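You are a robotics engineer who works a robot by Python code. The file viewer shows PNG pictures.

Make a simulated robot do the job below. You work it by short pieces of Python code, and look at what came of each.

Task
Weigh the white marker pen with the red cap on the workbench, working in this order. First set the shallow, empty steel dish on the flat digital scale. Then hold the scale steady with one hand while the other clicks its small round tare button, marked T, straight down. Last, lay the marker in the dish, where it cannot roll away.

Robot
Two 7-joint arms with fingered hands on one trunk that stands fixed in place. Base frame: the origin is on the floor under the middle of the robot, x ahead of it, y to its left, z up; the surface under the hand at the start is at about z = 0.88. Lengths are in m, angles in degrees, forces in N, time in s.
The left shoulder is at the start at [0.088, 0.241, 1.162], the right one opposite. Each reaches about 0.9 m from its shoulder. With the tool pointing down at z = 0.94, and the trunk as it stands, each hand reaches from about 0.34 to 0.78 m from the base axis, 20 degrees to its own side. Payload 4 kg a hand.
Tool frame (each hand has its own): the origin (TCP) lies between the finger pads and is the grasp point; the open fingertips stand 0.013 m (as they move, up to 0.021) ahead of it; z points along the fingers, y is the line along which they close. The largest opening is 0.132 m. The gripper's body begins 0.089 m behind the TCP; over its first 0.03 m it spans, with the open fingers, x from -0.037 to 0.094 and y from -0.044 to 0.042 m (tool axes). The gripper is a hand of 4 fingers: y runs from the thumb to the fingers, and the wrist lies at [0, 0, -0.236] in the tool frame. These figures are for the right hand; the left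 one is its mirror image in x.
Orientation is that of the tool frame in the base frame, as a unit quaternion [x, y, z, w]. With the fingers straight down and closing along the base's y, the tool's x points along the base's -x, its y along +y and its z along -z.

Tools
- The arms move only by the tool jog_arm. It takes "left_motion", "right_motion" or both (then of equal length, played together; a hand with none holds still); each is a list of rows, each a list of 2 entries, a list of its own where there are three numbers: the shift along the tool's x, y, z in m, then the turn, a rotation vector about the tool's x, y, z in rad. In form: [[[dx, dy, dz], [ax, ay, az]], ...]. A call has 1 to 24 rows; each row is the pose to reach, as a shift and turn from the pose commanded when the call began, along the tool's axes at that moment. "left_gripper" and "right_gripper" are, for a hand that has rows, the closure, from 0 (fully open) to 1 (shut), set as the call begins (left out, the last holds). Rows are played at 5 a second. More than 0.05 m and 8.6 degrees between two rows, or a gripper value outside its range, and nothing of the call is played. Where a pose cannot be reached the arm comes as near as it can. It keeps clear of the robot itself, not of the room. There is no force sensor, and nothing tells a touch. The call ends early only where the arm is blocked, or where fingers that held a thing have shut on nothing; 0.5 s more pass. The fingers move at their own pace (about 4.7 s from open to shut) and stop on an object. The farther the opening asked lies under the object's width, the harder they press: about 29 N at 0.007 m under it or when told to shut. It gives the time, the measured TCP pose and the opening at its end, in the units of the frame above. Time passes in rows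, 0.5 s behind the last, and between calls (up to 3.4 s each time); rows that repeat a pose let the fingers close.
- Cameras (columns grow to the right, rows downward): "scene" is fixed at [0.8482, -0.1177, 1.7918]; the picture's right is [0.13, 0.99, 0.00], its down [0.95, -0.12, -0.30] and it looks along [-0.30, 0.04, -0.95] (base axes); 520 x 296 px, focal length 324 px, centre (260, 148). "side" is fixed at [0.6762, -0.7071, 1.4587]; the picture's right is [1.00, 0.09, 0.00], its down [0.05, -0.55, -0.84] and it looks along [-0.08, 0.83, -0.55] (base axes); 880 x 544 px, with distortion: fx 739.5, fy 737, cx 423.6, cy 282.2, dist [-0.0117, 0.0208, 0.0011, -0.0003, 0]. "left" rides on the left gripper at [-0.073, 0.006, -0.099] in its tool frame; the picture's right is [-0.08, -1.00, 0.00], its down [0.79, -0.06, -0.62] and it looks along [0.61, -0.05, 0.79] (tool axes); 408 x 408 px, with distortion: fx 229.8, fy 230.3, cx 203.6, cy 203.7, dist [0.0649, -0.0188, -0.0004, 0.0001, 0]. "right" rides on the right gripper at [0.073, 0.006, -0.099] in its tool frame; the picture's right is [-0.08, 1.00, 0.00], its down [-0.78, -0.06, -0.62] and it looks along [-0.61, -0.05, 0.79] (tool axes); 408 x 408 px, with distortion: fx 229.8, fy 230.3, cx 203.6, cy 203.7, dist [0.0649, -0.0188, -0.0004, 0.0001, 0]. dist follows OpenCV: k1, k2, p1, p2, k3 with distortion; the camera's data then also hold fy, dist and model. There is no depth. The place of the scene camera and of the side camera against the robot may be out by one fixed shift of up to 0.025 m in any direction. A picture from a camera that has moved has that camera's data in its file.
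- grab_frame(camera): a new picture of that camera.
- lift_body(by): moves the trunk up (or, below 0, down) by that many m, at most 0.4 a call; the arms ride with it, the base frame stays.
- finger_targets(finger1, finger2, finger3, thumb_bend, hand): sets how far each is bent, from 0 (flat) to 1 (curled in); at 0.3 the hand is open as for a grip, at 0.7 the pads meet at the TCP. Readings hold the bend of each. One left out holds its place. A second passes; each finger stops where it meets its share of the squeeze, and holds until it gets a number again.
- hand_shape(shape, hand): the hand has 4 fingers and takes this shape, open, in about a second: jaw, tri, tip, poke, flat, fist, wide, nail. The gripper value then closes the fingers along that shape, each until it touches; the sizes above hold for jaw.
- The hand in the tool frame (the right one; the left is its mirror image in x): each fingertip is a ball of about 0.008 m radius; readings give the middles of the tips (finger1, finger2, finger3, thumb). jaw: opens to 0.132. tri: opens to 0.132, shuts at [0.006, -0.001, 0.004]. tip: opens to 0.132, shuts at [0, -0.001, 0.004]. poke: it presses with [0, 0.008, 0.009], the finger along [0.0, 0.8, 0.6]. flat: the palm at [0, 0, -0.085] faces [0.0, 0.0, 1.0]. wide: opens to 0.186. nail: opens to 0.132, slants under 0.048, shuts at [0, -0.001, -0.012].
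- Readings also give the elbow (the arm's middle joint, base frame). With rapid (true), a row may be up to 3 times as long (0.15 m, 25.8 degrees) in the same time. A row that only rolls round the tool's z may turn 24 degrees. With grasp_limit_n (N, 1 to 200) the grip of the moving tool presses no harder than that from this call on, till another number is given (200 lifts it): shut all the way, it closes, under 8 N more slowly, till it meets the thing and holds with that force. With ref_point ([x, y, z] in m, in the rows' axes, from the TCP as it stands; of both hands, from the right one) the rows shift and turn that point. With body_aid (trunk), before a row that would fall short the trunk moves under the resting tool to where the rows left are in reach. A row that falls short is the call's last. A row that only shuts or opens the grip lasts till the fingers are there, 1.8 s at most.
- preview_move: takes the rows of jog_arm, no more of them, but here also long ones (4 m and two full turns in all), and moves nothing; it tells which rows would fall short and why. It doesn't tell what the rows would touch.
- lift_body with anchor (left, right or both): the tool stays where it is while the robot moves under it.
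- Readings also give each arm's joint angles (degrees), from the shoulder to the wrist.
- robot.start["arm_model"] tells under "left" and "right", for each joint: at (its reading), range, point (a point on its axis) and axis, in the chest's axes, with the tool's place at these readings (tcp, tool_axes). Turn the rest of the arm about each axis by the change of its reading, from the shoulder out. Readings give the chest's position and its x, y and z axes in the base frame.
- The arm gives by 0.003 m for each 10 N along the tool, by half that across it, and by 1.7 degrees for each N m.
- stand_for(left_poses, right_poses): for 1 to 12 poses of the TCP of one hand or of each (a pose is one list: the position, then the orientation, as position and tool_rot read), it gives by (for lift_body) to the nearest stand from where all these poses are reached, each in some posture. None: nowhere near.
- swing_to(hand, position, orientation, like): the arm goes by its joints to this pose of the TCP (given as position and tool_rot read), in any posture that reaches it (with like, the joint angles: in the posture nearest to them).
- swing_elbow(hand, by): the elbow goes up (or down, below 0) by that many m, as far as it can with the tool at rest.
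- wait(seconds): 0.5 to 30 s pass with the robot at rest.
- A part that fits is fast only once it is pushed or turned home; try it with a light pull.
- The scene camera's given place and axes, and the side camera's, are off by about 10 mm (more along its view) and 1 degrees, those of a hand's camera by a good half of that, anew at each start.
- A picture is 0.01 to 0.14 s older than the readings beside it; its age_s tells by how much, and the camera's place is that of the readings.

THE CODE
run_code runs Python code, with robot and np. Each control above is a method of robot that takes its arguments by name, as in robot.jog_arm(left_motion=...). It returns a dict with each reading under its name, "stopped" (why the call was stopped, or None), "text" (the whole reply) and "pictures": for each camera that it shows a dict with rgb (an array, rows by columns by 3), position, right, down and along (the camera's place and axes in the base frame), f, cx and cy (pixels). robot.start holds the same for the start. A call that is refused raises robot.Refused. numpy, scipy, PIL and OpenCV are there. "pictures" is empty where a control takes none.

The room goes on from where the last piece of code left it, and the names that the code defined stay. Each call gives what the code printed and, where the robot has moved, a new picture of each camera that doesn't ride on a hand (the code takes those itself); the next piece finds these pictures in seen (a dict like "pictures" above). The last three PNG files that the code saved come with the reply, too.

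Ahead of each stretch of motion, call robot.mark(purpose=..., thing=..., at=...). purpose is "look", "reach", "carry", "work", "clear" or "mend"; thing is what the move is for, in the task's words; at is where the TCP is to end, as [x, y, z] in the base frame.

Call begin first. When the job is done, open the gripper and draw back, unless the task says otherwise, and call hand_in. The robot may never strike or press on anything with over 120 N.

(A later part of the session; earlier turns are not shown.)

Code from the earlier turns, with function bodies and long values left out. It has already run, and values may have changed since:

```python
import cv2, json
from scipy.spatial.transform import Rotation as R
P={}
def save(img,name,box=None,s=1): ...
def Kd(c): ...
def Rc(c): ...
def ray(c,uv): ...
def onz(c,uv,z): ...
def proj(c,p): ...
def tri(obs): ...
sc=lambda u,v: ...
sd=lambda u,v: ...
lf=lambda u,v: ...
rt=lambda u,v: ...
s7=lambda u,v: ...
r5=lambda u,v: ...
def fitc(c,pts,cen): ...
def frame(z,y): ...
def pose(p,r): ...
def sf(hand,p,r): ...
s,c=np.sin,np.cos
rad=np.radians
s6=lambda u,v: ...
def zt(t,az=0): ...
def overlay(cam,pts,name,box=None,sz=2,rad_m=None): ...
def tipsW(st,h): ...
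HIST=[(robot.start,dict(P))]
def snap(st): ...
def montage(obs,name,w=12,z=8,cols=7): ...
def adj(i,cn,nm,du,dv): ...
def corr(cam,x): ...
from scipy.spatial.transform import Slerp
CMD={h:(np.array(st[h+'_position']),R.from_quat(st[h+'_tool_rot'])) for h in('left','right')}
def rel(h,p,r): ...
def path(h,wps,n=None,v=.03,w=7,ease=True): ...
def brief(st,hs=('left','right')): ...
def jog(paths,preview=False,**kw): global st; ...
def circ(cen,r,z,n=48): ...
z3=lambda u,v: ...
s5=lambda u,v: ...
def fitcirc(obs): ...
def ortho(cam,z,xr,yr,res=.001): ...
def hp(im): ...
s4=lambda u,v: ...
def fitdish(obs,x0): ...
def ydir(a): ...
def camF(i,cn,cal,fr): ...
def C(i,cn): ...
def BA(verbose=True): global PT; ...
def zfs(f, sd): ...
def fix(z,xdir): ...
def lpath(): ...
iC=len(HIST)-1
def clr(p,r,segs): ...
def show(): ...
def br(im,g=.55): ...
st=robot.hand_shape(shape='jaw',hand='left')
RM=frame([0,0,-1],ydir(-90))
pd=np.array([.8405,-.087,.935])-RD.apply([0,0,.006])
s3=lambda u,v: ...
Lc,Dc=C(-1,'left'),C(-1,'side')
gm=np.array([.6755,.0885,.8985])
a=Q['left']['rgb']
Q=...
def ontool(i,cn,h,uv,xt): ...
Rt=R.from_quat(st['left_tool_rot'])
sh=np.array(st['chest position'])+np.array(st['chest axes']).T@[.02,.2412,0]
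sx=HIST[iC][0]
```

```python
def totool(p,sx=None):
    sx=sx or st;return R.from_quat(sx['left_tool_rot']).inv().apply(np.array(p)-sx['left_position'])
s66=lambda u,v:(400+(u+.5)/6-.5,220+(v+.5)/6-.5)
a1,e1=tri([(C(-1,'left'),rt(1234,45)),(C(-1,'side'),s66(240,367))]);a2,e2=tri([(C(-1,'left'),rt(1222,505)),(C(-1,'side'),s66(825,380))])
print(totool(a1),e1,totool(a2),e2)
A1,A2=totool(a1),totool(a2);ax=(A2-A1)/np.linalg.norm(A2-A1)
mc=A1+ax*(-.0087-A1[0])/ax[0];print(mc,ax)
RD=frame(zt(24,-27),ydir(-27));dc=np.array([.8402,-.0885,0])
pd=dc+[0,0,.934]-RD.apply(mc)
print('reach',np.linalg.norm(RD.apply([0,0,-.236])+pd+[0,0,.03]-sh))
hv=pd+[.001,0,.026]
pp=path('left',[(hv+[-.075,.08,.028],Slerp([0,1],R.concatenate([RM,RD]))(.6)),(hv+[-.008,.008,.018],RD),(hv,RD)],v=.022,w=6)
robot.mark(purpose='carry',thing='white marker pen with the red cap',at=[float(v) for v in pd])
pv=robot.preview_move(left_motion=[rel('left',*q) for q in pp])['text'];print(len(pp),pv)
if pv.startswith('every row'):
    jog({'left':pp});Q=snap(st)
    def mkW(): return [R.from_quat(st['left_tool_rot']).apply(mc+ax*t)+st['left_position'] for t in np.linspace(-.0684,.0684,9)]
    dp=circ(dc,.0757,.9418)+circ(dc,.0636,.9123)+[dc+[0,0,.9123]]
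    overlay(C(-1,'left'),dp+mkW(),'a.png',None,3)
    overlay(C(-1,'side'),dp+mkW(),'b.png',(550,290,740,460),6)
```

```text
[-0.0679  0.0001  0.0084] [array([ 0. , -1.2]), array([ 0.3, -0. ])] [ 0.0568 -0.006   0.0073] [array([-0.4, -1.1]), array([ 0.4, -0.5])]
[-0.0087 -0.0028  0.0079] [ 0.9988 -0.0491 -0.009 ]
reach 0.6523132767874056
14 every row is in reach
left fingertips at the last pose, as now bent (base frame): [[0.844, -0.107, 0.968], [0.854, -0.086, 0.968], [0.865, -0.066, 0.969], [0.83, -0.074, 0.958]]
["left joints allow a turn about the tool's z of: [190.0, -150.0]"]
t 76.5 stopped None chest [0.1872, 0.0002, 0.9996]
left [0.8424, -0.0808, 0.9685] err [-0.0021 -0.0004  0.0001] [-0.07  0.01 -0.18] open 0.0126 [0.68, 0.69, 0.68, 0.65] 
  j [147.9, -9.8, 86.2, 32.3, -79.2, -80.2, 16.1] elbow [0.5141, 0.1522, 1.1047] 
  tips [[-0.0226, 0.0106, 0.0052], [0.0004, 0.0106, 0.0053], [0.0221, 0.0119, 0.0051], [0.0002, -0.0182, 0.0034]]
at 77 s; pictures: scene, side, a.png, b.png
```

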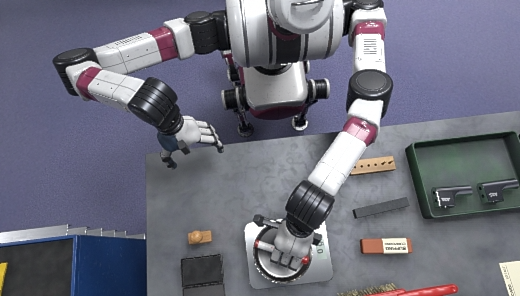

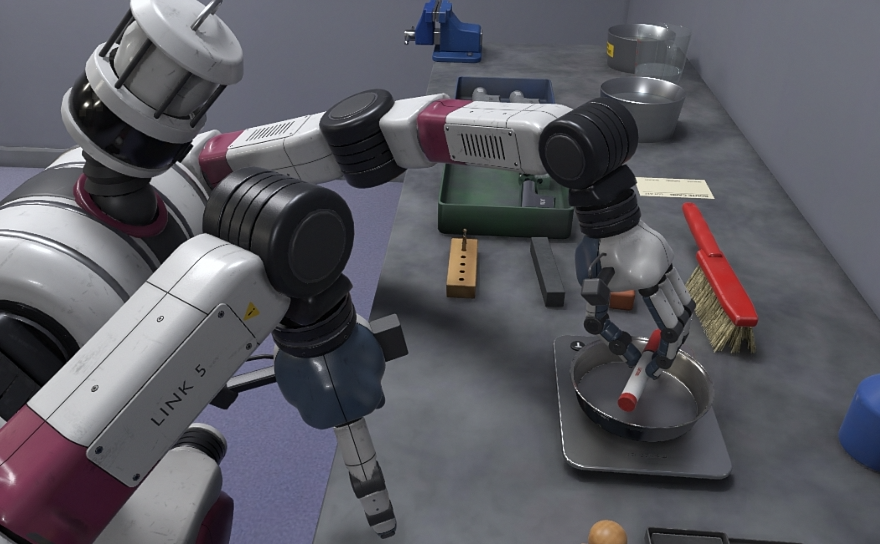

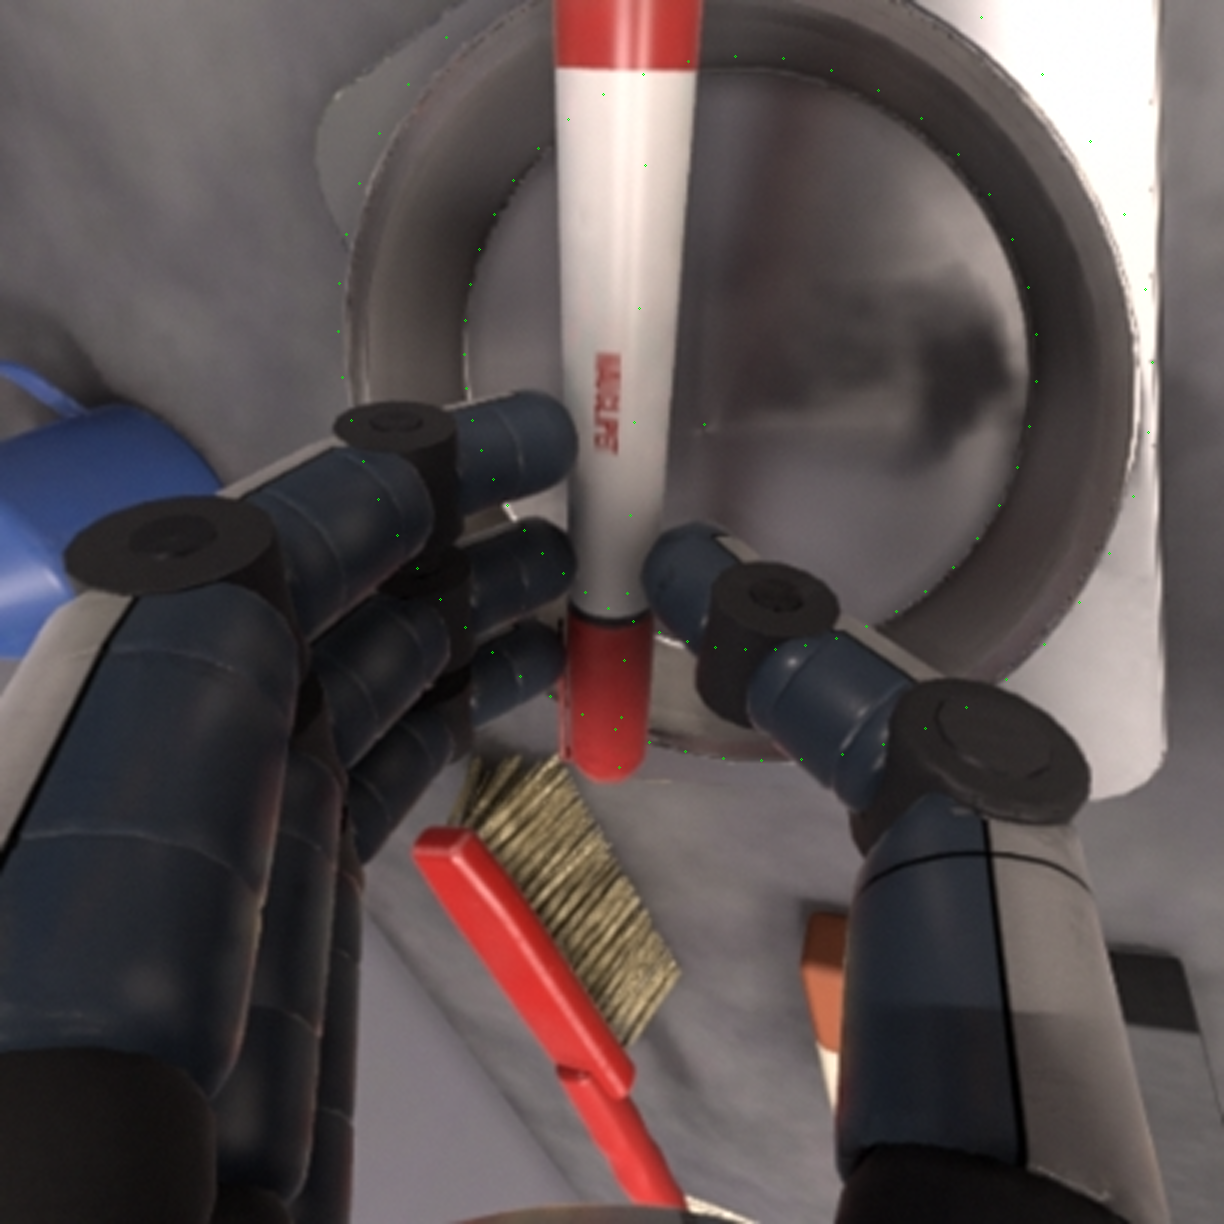

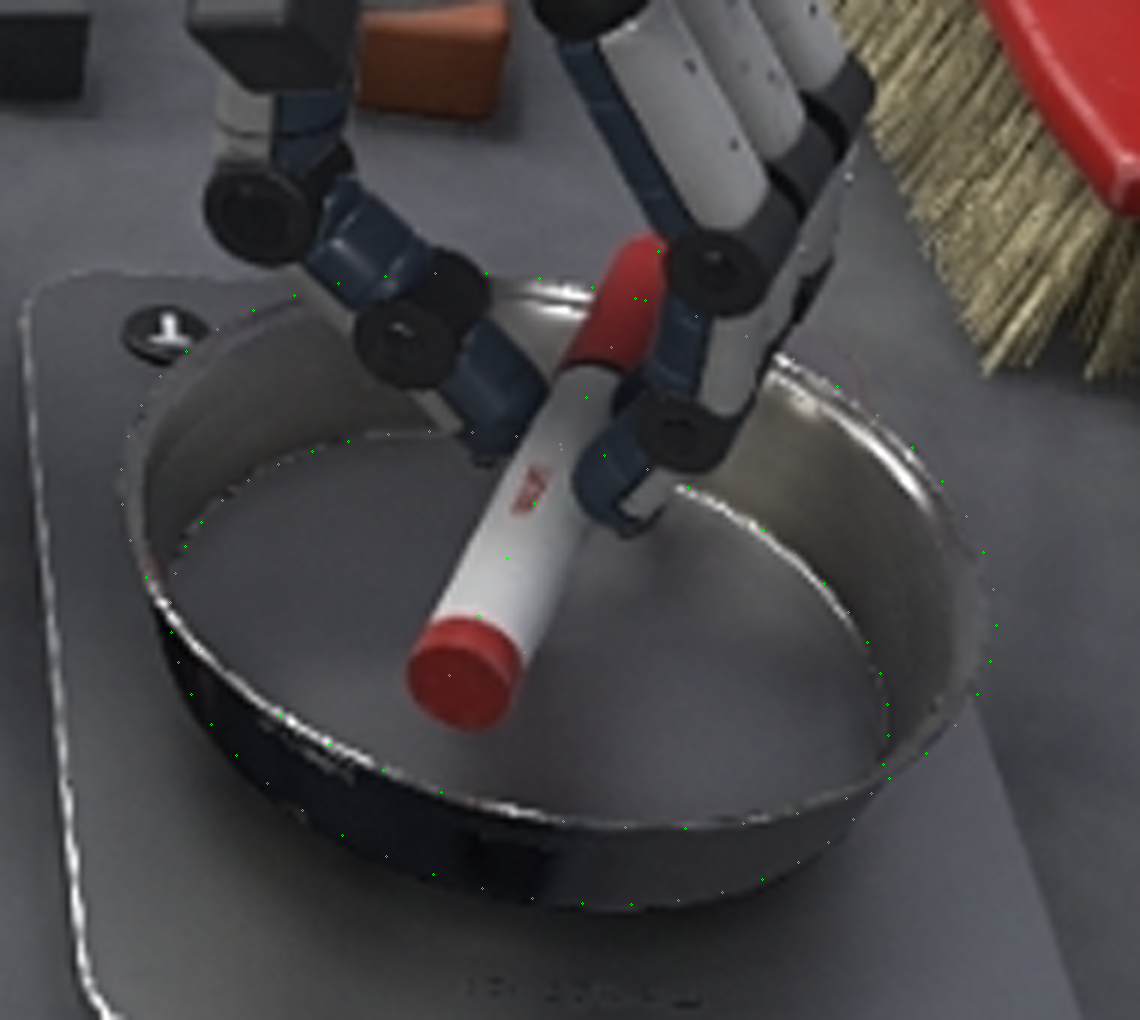

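```python
b=hv+[-.0003,.0013,0]
jog({'left':[(b+[0,0,-h],RD) for h in(.005,.011,.017,.021,.0245)]})
Q=snap(st);print(mkW()[4])
overlay(C(-1,'left'),dp+mkW(),'a.png',None,2)
save(Q['side']['rgb'],'b.png',(550,300,740,460),6)
save(np.hstack([HIST[-2][1]['scene']['rgb'][200:296,240:345],Q['scene']['rgb'][200:296,240:345]]),'c.png',None,7)
```

```text
["left joints allow a turn about the tool's z of: [190.0, -150.0]"]
t 77.9 stopped None chest [0.1866, -0.0002, 0.9992]
left [0.8441, -0.0789, 0.9479] err [-0.0001  0.0002  0.004 ] [-0.36 -0.01 -0.07] open 0.0121 [0.68, 0.69, 0.68, 0.65] 
  j [146.5, -7.1, 84.6, 38.1, -79.6, -77.4, 19.1] elbow [0.5205, 0.1647, 1.0995] 
  tips [[-0.0226, 0.0106, 0.0052], [-0.0003, 0.0094, 0.005], [0.0221, 0.0119, 0.0051], [0.0002, -0.0182, 0.0034]]
[ 0.8407 -0.087   0.9396]
at 78 s; pictures: scene, side, a.png, b.png, c.png
```

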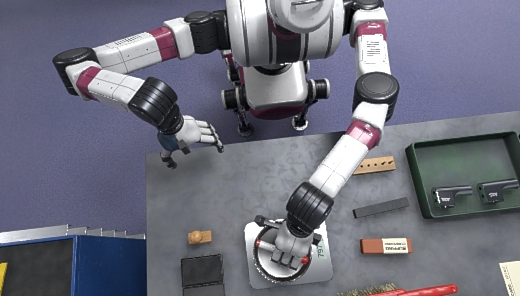

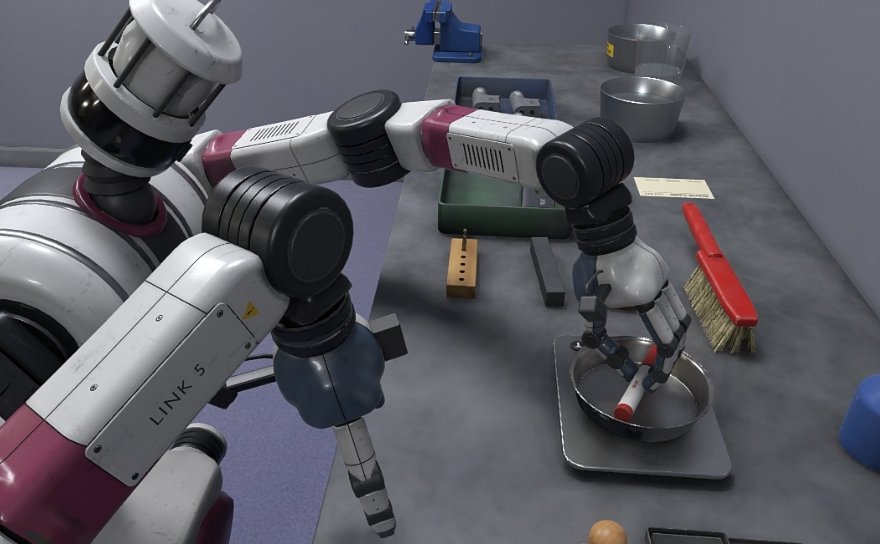

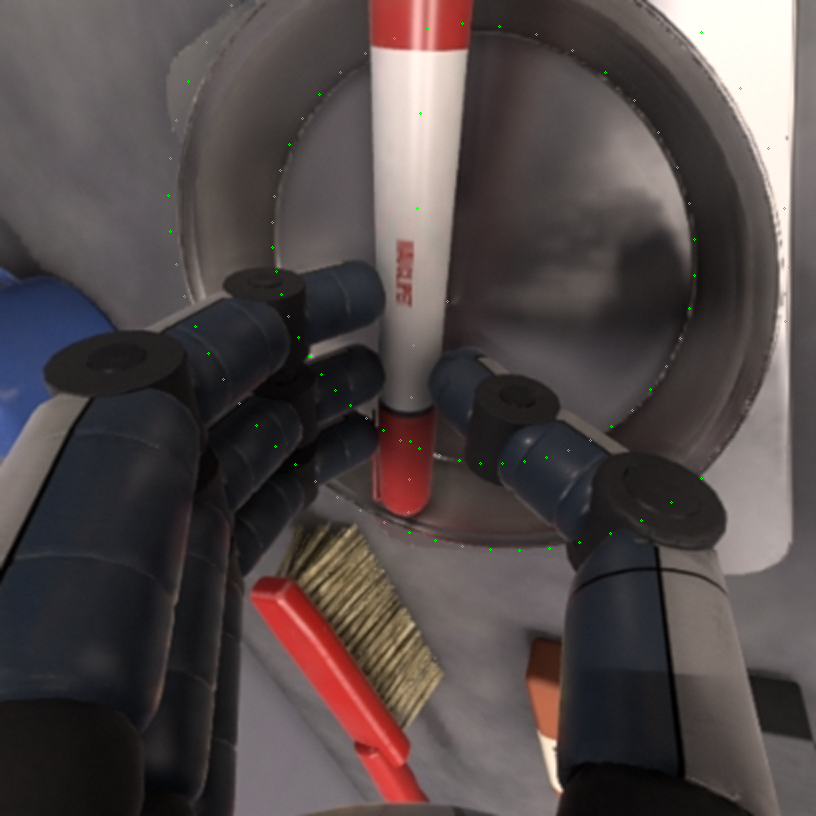

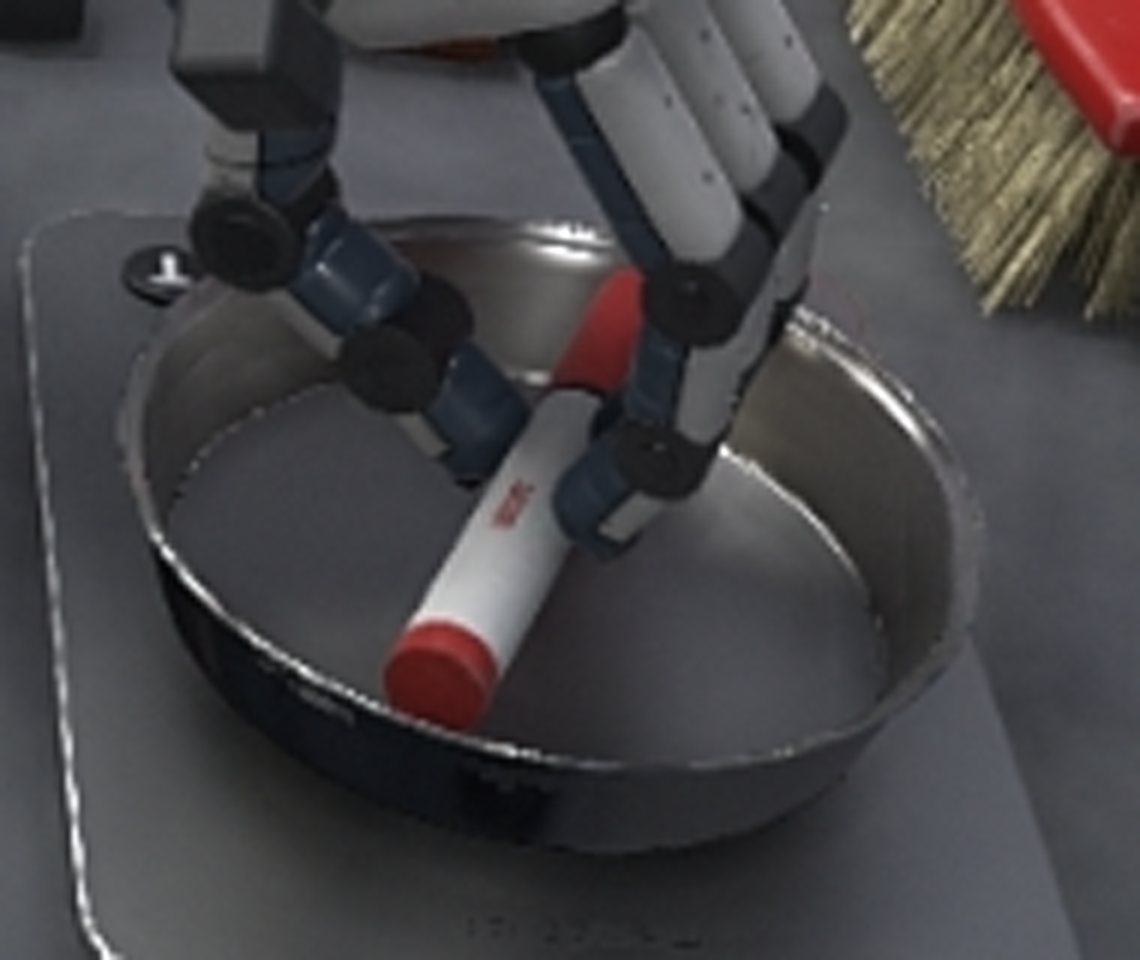

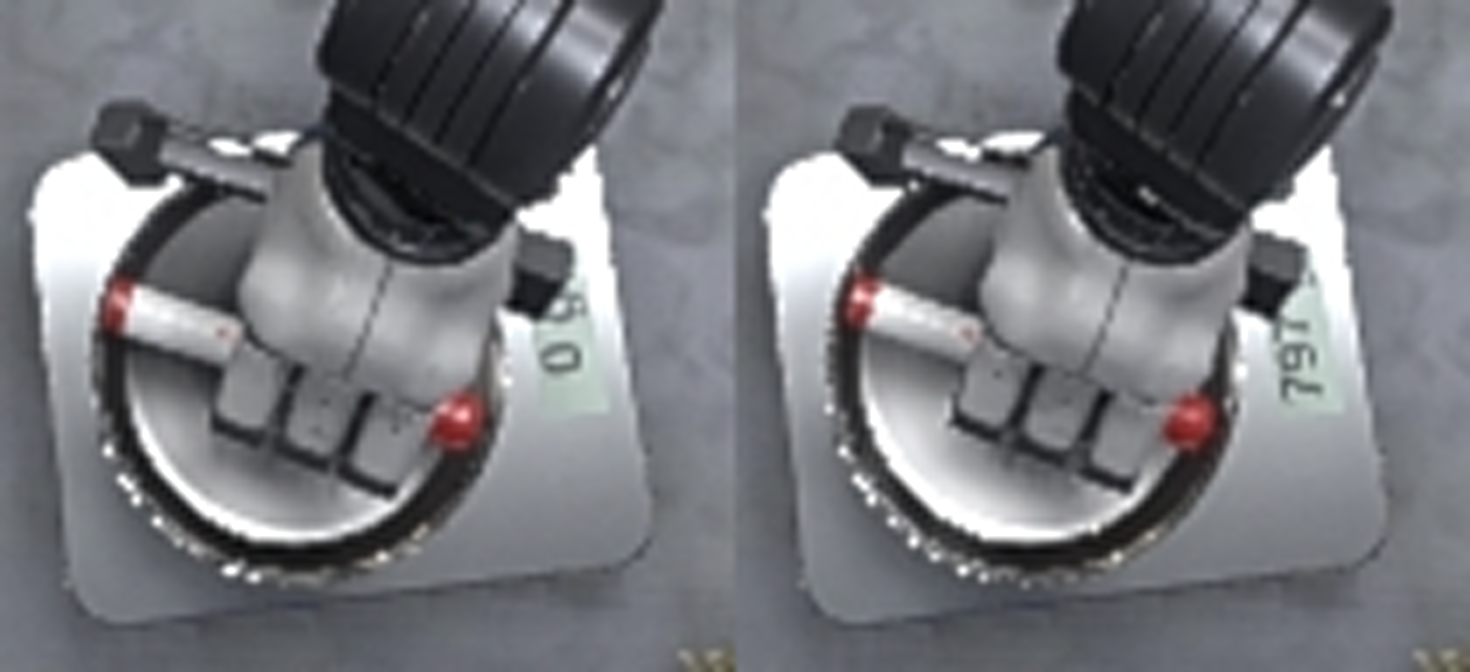

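```python
mc2=mc+[0,.002,0]
c0=np.array(st['left_position'])+[.001,.0003,0]+RD.apply(mc2)
axw=RD.apply(ax);print('pitch now',np.degrees(np.arcsin(axw[2])));axh=np.array([axw[0],axw[1],0]);axh/=np.linalg.norm(axh)
k=np.cross([0,0,1],axh)  # + turn dips the cap end
def dip(th,dz):
    t=rad(th);r=R.from_rotvec(k*rad(th*(1-.6/11.5)))*RD
    cc=c0-axh*(.335*.137/2-.0087)*s(t)+[0,0,-(.137/.67+.0087)*(1-c(t))+dz]
    return (cc-r.apply(mc2),r)
pp=[dip(0,.001),dip(1.5,.0025),dip(4,.003),dip(7,.003),dip(9.5,.003),dip(11,.002),dip(11.5,.0008)]
print(pp[-1][1].apply(ax))
pv=robot.preview_move(left_motion=[rel('left',*q) for q in pp])['text'];print(pv)
if pv.startswith('every row'):
    robot.mark(purpose='carry',thing='white marker pen with the red cap',at=[float(v) for v in pp[-1][0]])
    jog({'left':pp});Q=snap(st);print(mkW()[0],mkW()[4],mkW()[8])
    overlay(C(-1,'left'),dp+mkW(),'a.png',None,2)
    save(Q['side']['rgb'],'b.png',(550,300,740,460),6)
    save(Q['scene']['rgb'][200:296,240:345],'c.png',None,7)
```

```text
pitch now -0.6725501535417923
[ 0.4019  0.8934 -0.2006]
every row is in reach
left fingertips at the last pose, as now bent (base frame): [[0.844, -0.106, 0.947], [0.853, -0.085, 0.942], [0.865, -0.066, 0.939], [0.829, -0.075, 0.933]]
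["left joints allow a turn about the tool's z of: [190.0, -150.0]"]
t 79.6 stopped None chest [0.1868, -0.0001, 0.999]
left [0.8428, -0.0795, 0.9469] err [-0.0017  0.0005  0.0043] [ 0.04 -0.32  0.06] open 0.0065 [0.71, 0.7, 0.69, 0.67] 
  j [144.4, -3.1, 88.3, 39.4, -74.3, -74.8, 18.8] elbow [0.5293, 0.1915, 1.0873] 
  tips [[-0.0234, 0.0062, 0.0049], [0.0001, 0.0085, 0.0042], [0.0233, 0.0098, 0.0044], [-0.0001, -0.0114, 0.0014]]
[ 0.8114 -0.15    0.9538] [ 0.8389 -0.0889  0.9403] [ 0.8664 -0.0277  0.9268]
at 80 s; pictures: scene, side, a.png, b.png, c.png
```

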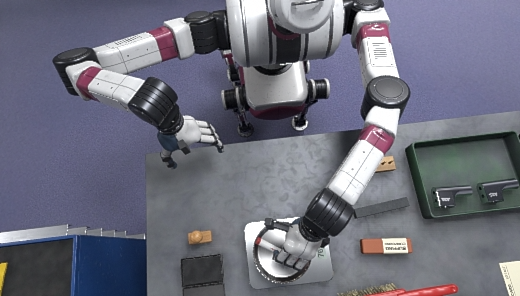

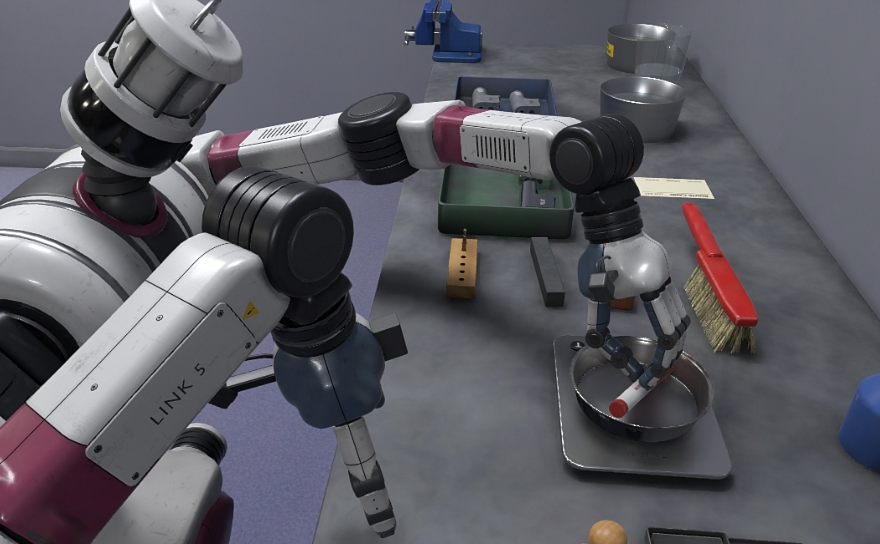

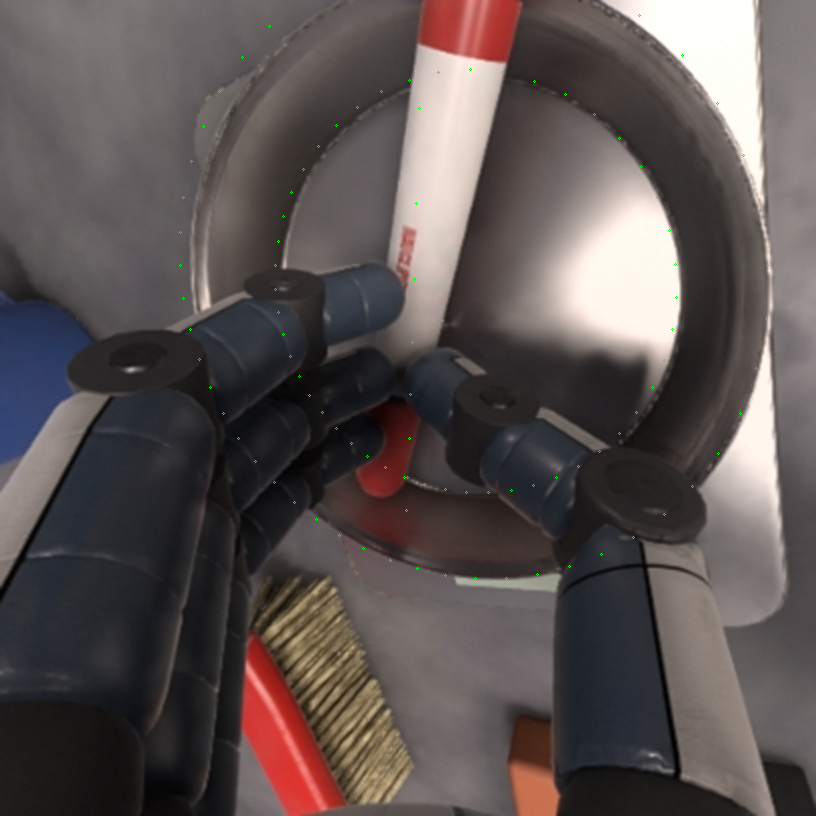

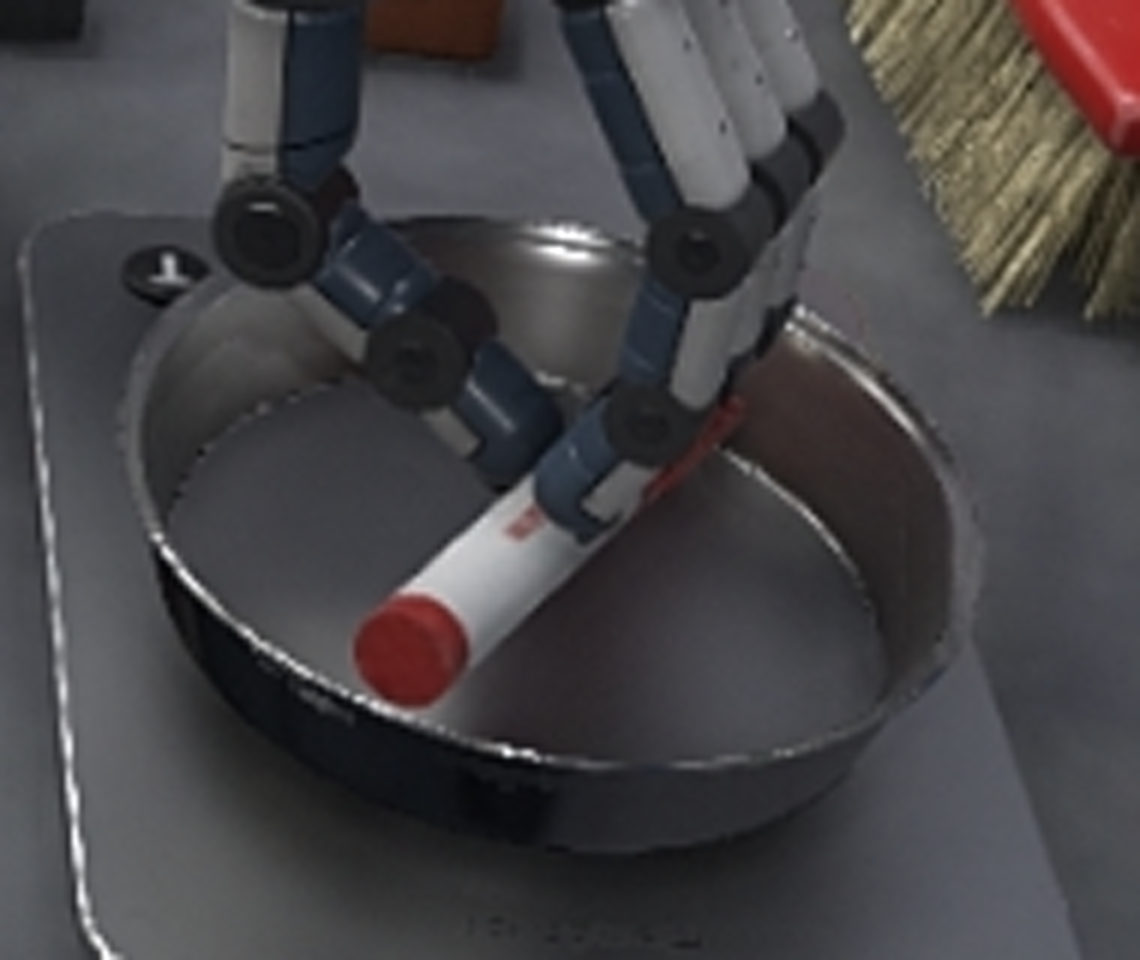

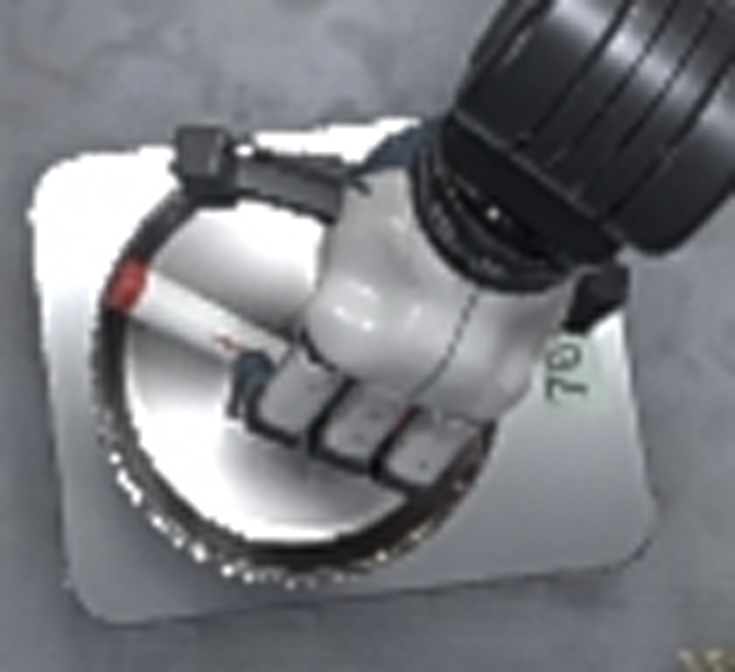

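```python
p0,r0=CMD['left']
restL=np.array([.66,.14,1.02]);RrestL=frame(zfs(15,-5),ydir(-65))
robot.mark(purpose='clear',thing='white marker pen with the red cap',at=[float(v) for v in restL])
first=[(p0+d,r0) for d in np.array([[0,0,.003],[0,0,.006],[0,0,.012],[-.001,0,.022],[-.004,.002,.035]])]
CMD['left']=first[-1];rest=path('left',[(p0+[-.022,.014,.06],r0),(restL,RrestL)],v=.026,w=6);CMD['left']=(p0,r0)
pp=first+rest
pv=robot.preview_move(left_motion=[rel('left',*q) for q in pp])['text'];print(len(pp),pv)
if pv.startswith('every row'):
    jog({'left':pp},left_gripper=0.6);Q=snap(st)
    save(Q['side']['rgb'],'b.png',(540,320,750,490),6)
    save(Q['scene']['rgb'][200:296,240:345],'c.png',None,8)
    save(Q['left']['rgb'],'a.png',None,3)
```

```text
18 every row is in reach
left fingertips at the last pose, as now bent (base frame): [[0.642, 0.124, 1.013], [0.663, 0.132, 1.018], [0.685, 0.14, 1.022], [0.656, 0.15, 1.016]]
["left joints allow a turn about the tool's z of: [170.0, -170.0]"]
t 83.7 stopped None chest [0.1877, -0.0003, 0.9985]
left [0.6572, 0.1408, 1.0193] err [-0.0028  0.0008 -0.0007] [-0.28  0.   -0.06] open 0.0524 [0.54, 0.54, 0.54, 0.54] 
  j [158.2, 37.2, 93.7, 98.4, -73.2, -96.5, -2.1] elbow [0.4519, 0.4264, 1.1395] 
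  tips [[-0.0231, 0.034, 0.0048], [-0.0004, 0.0334, 0.0056], [0.0231, 0.0351, 0.005], [0.0, -0.0357, 0.004]]
at 84 s; pictures: scene, side, b.png, c.png, a.png
```

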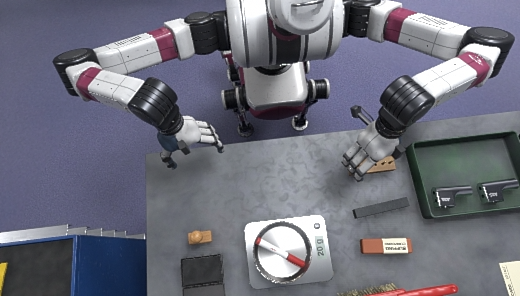

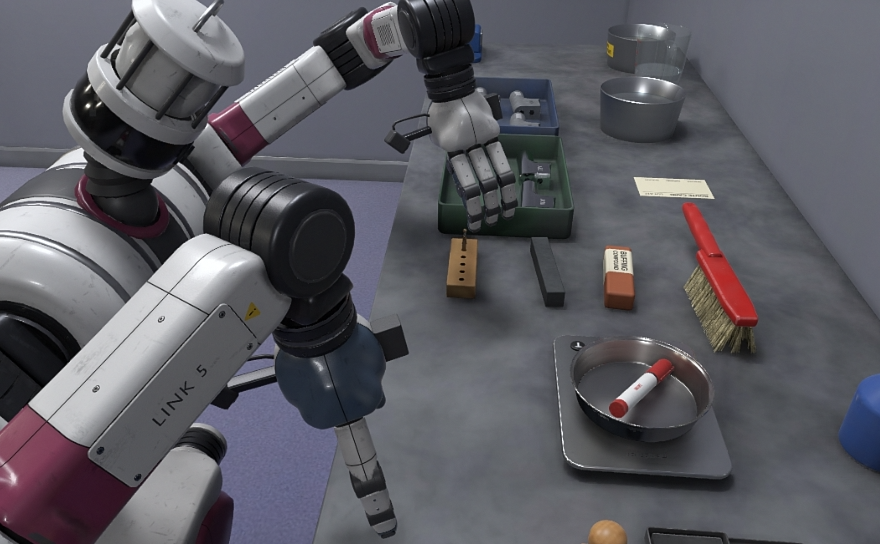

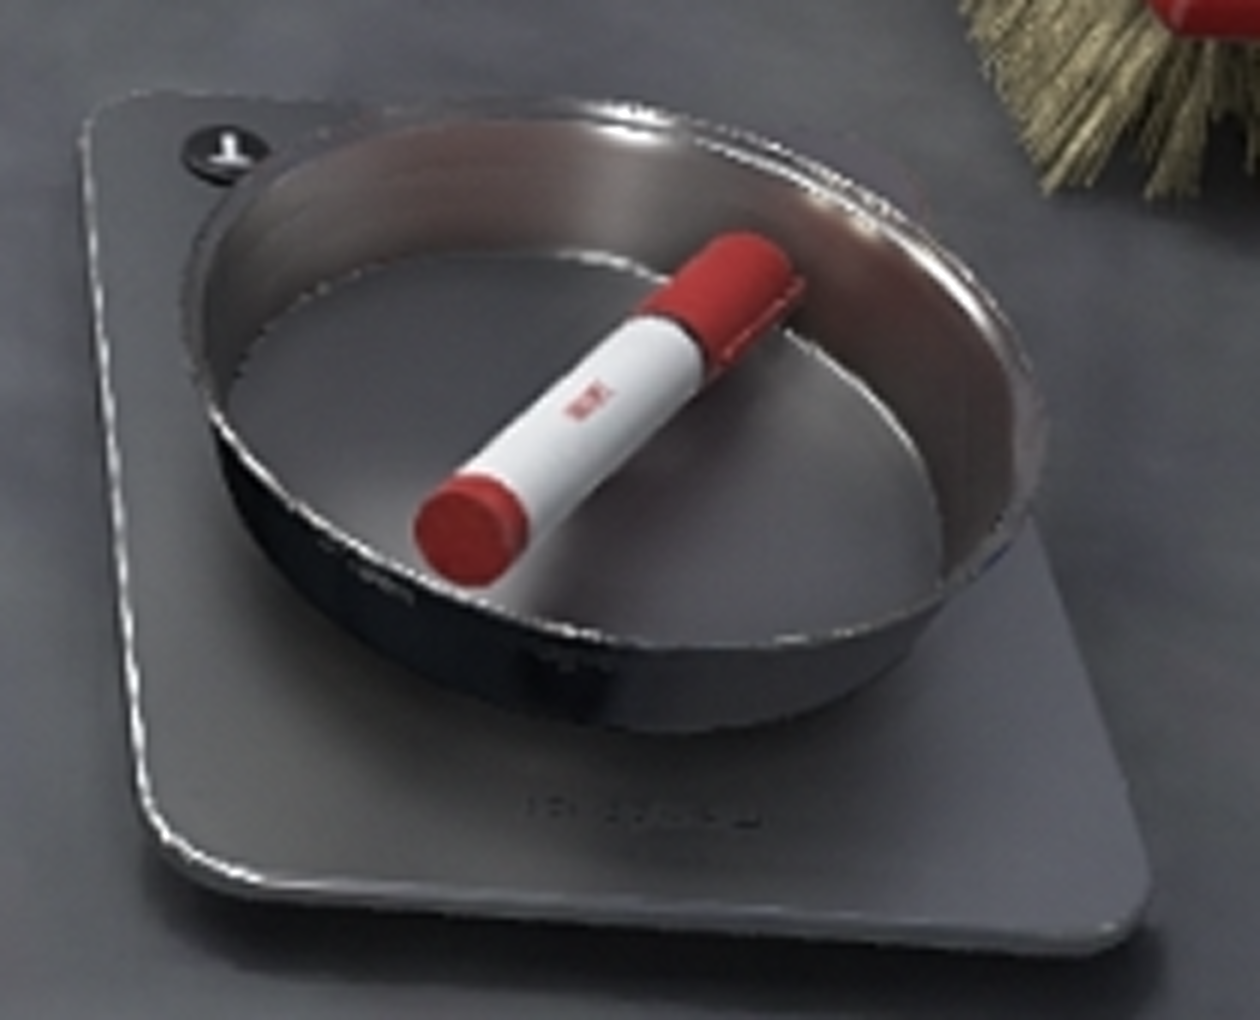

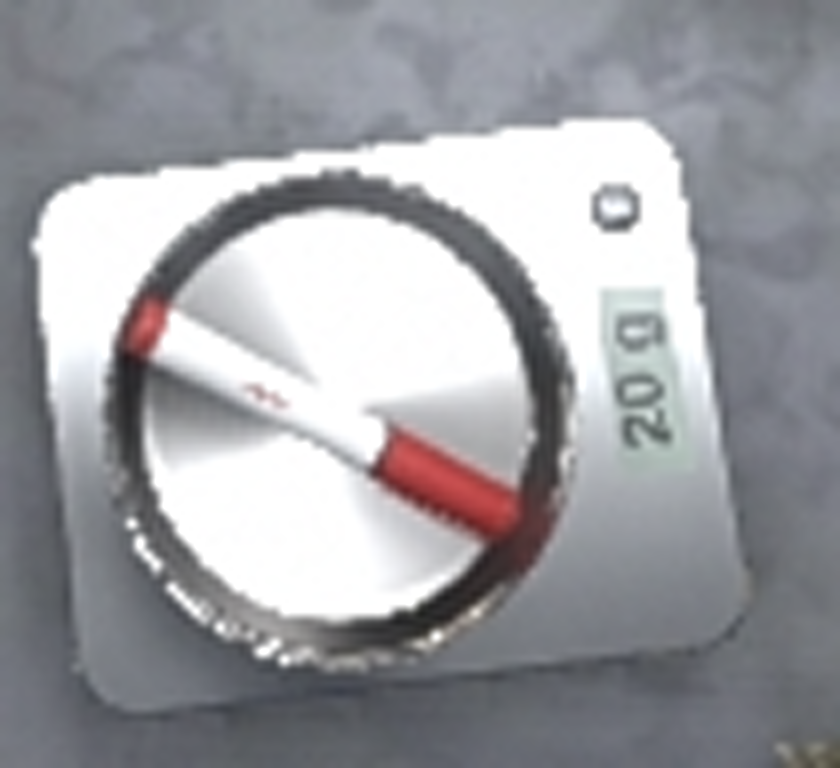

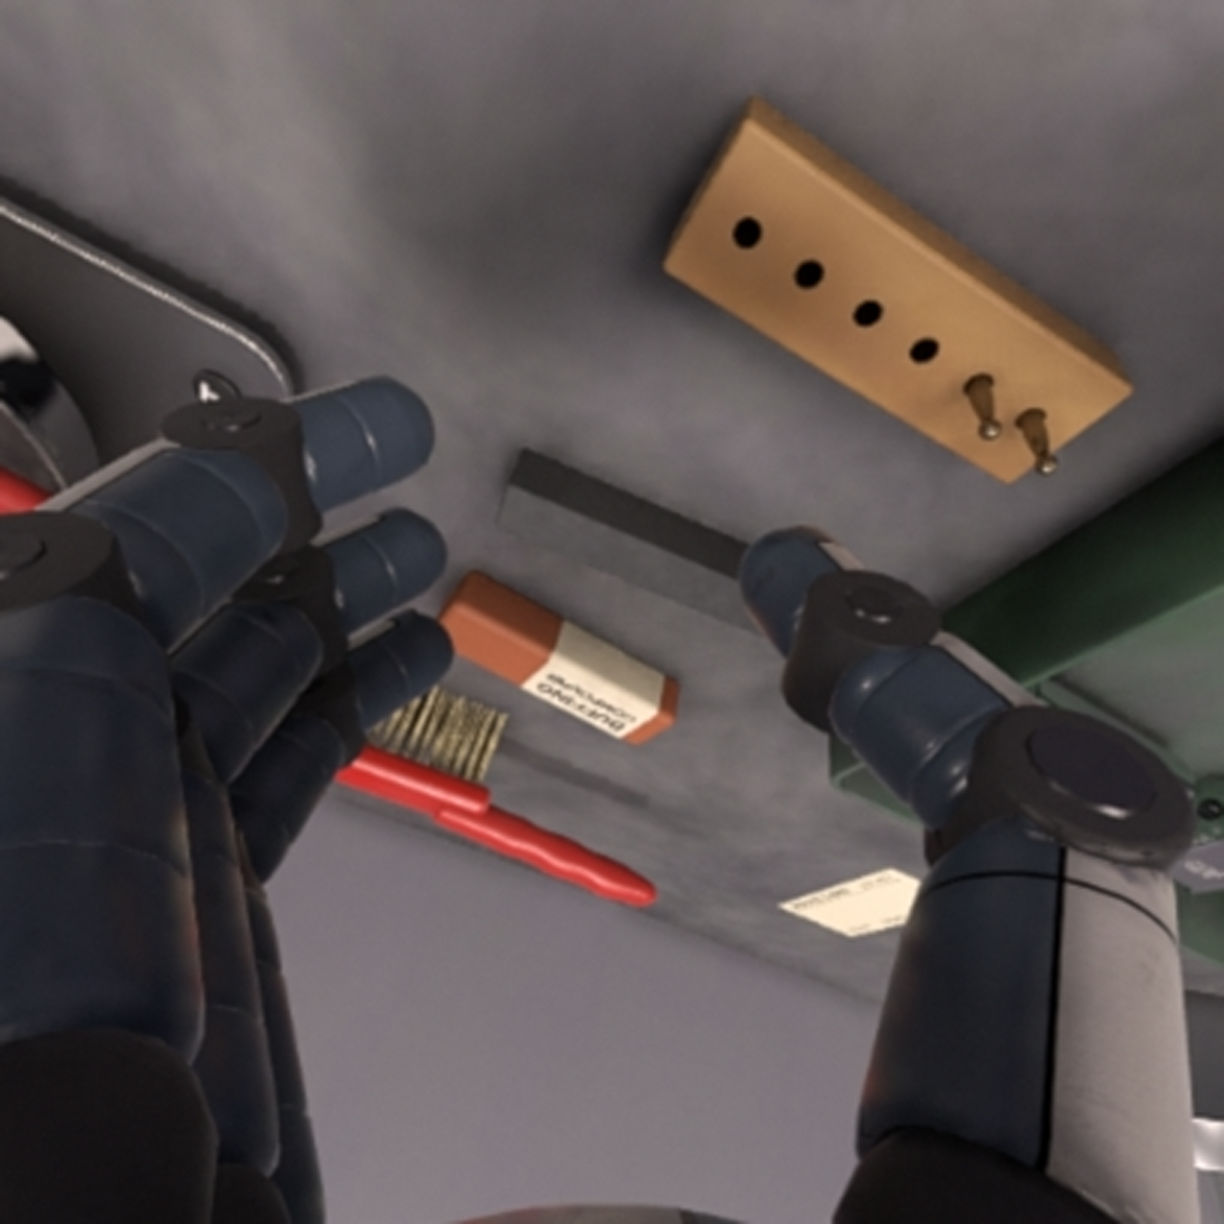

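```python
c8=lambda u,v:(240+(u+.5)/8-.5,200+(v+.5)/8-.5)
Sc,Dc=C(-1,'scene'),C(-1,'side')
t,e=tri([(Sc,c8(135,322)),(Dc,s6(464,540))]);print('tail',t,e)
g_,e=tri([(Sc,c8(383,450)),(Dc,s6(664,356))]);print('ring',g_,e)
d=(g_-t)/np.linalg.norm(g_-t);print('centre',t+d*.0685,'cap',t+d*.137,'rim z .9418, floor .9123')
a=Q['side']['rgb'].astype(float)
st=robot.wait(seconds=2.0);Q=snap(st)
bl=lambda im:cv2.GaussianBlur(im.astype(np.float32),(0,0),1.2)
print('change round the dish',np.abs(bl(a)-bl(Q['side']['rgb']))[330:480,550:740].max())
df=np.abs(bl(Q['scene']['rgb'])-bl(P['scene']['rgb'])).max(2)
save(np.hstack([Q['scene']['rgb'][130:],np.repeat(np.clip(df*3,0,255).astype(np.uint8)[130:,:,None],3,2)]),'a.png',None,1.5)
```

```text
tail [ 0.8055 -0.1483  0.9481] [array([0. , 0.1]), array([-0.2, -0.1])]
ring [ 0.8536 -0.0747  0.9294] [array([-0. ,  0.2]), array([-0.4, -0.1])]
centre [ 0.8422 -0.0922  0.9339] cap [ 0.8789 -0.0362  0.9196] rim z .9418, floor .9123
change round the dish 2.8397064
at 86 s; pictures: scene, side, a.png
```

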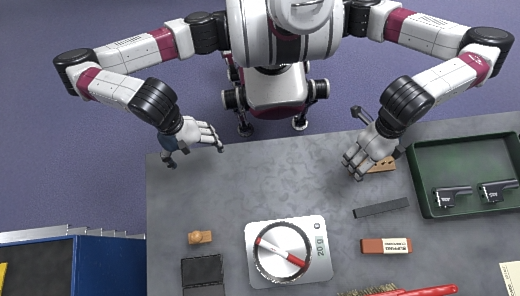

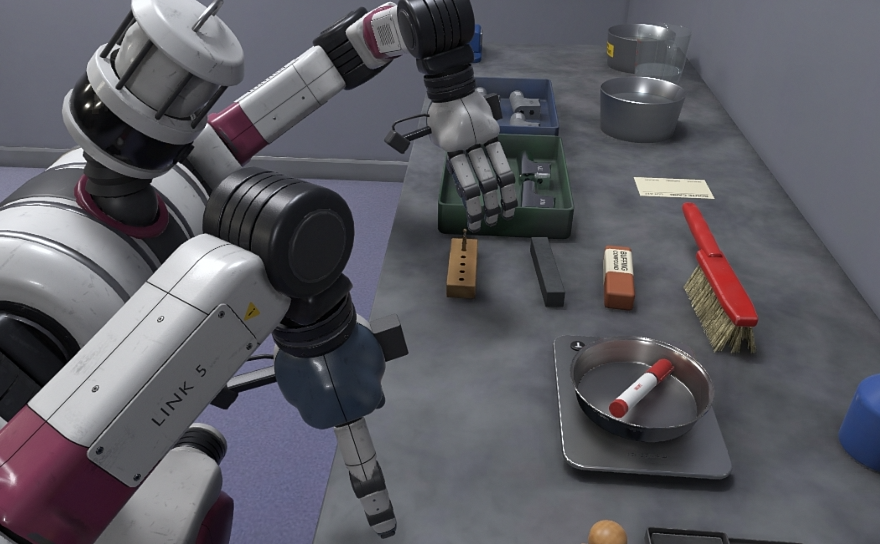

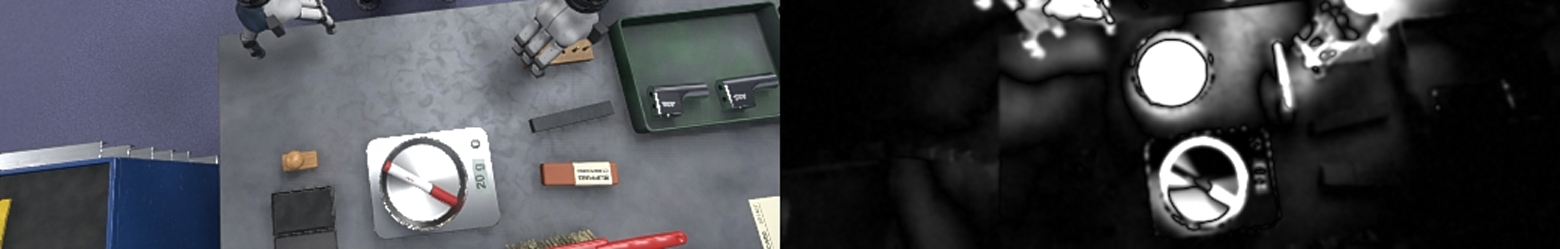

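Request:
hand_in()

```text
Handed in.
```

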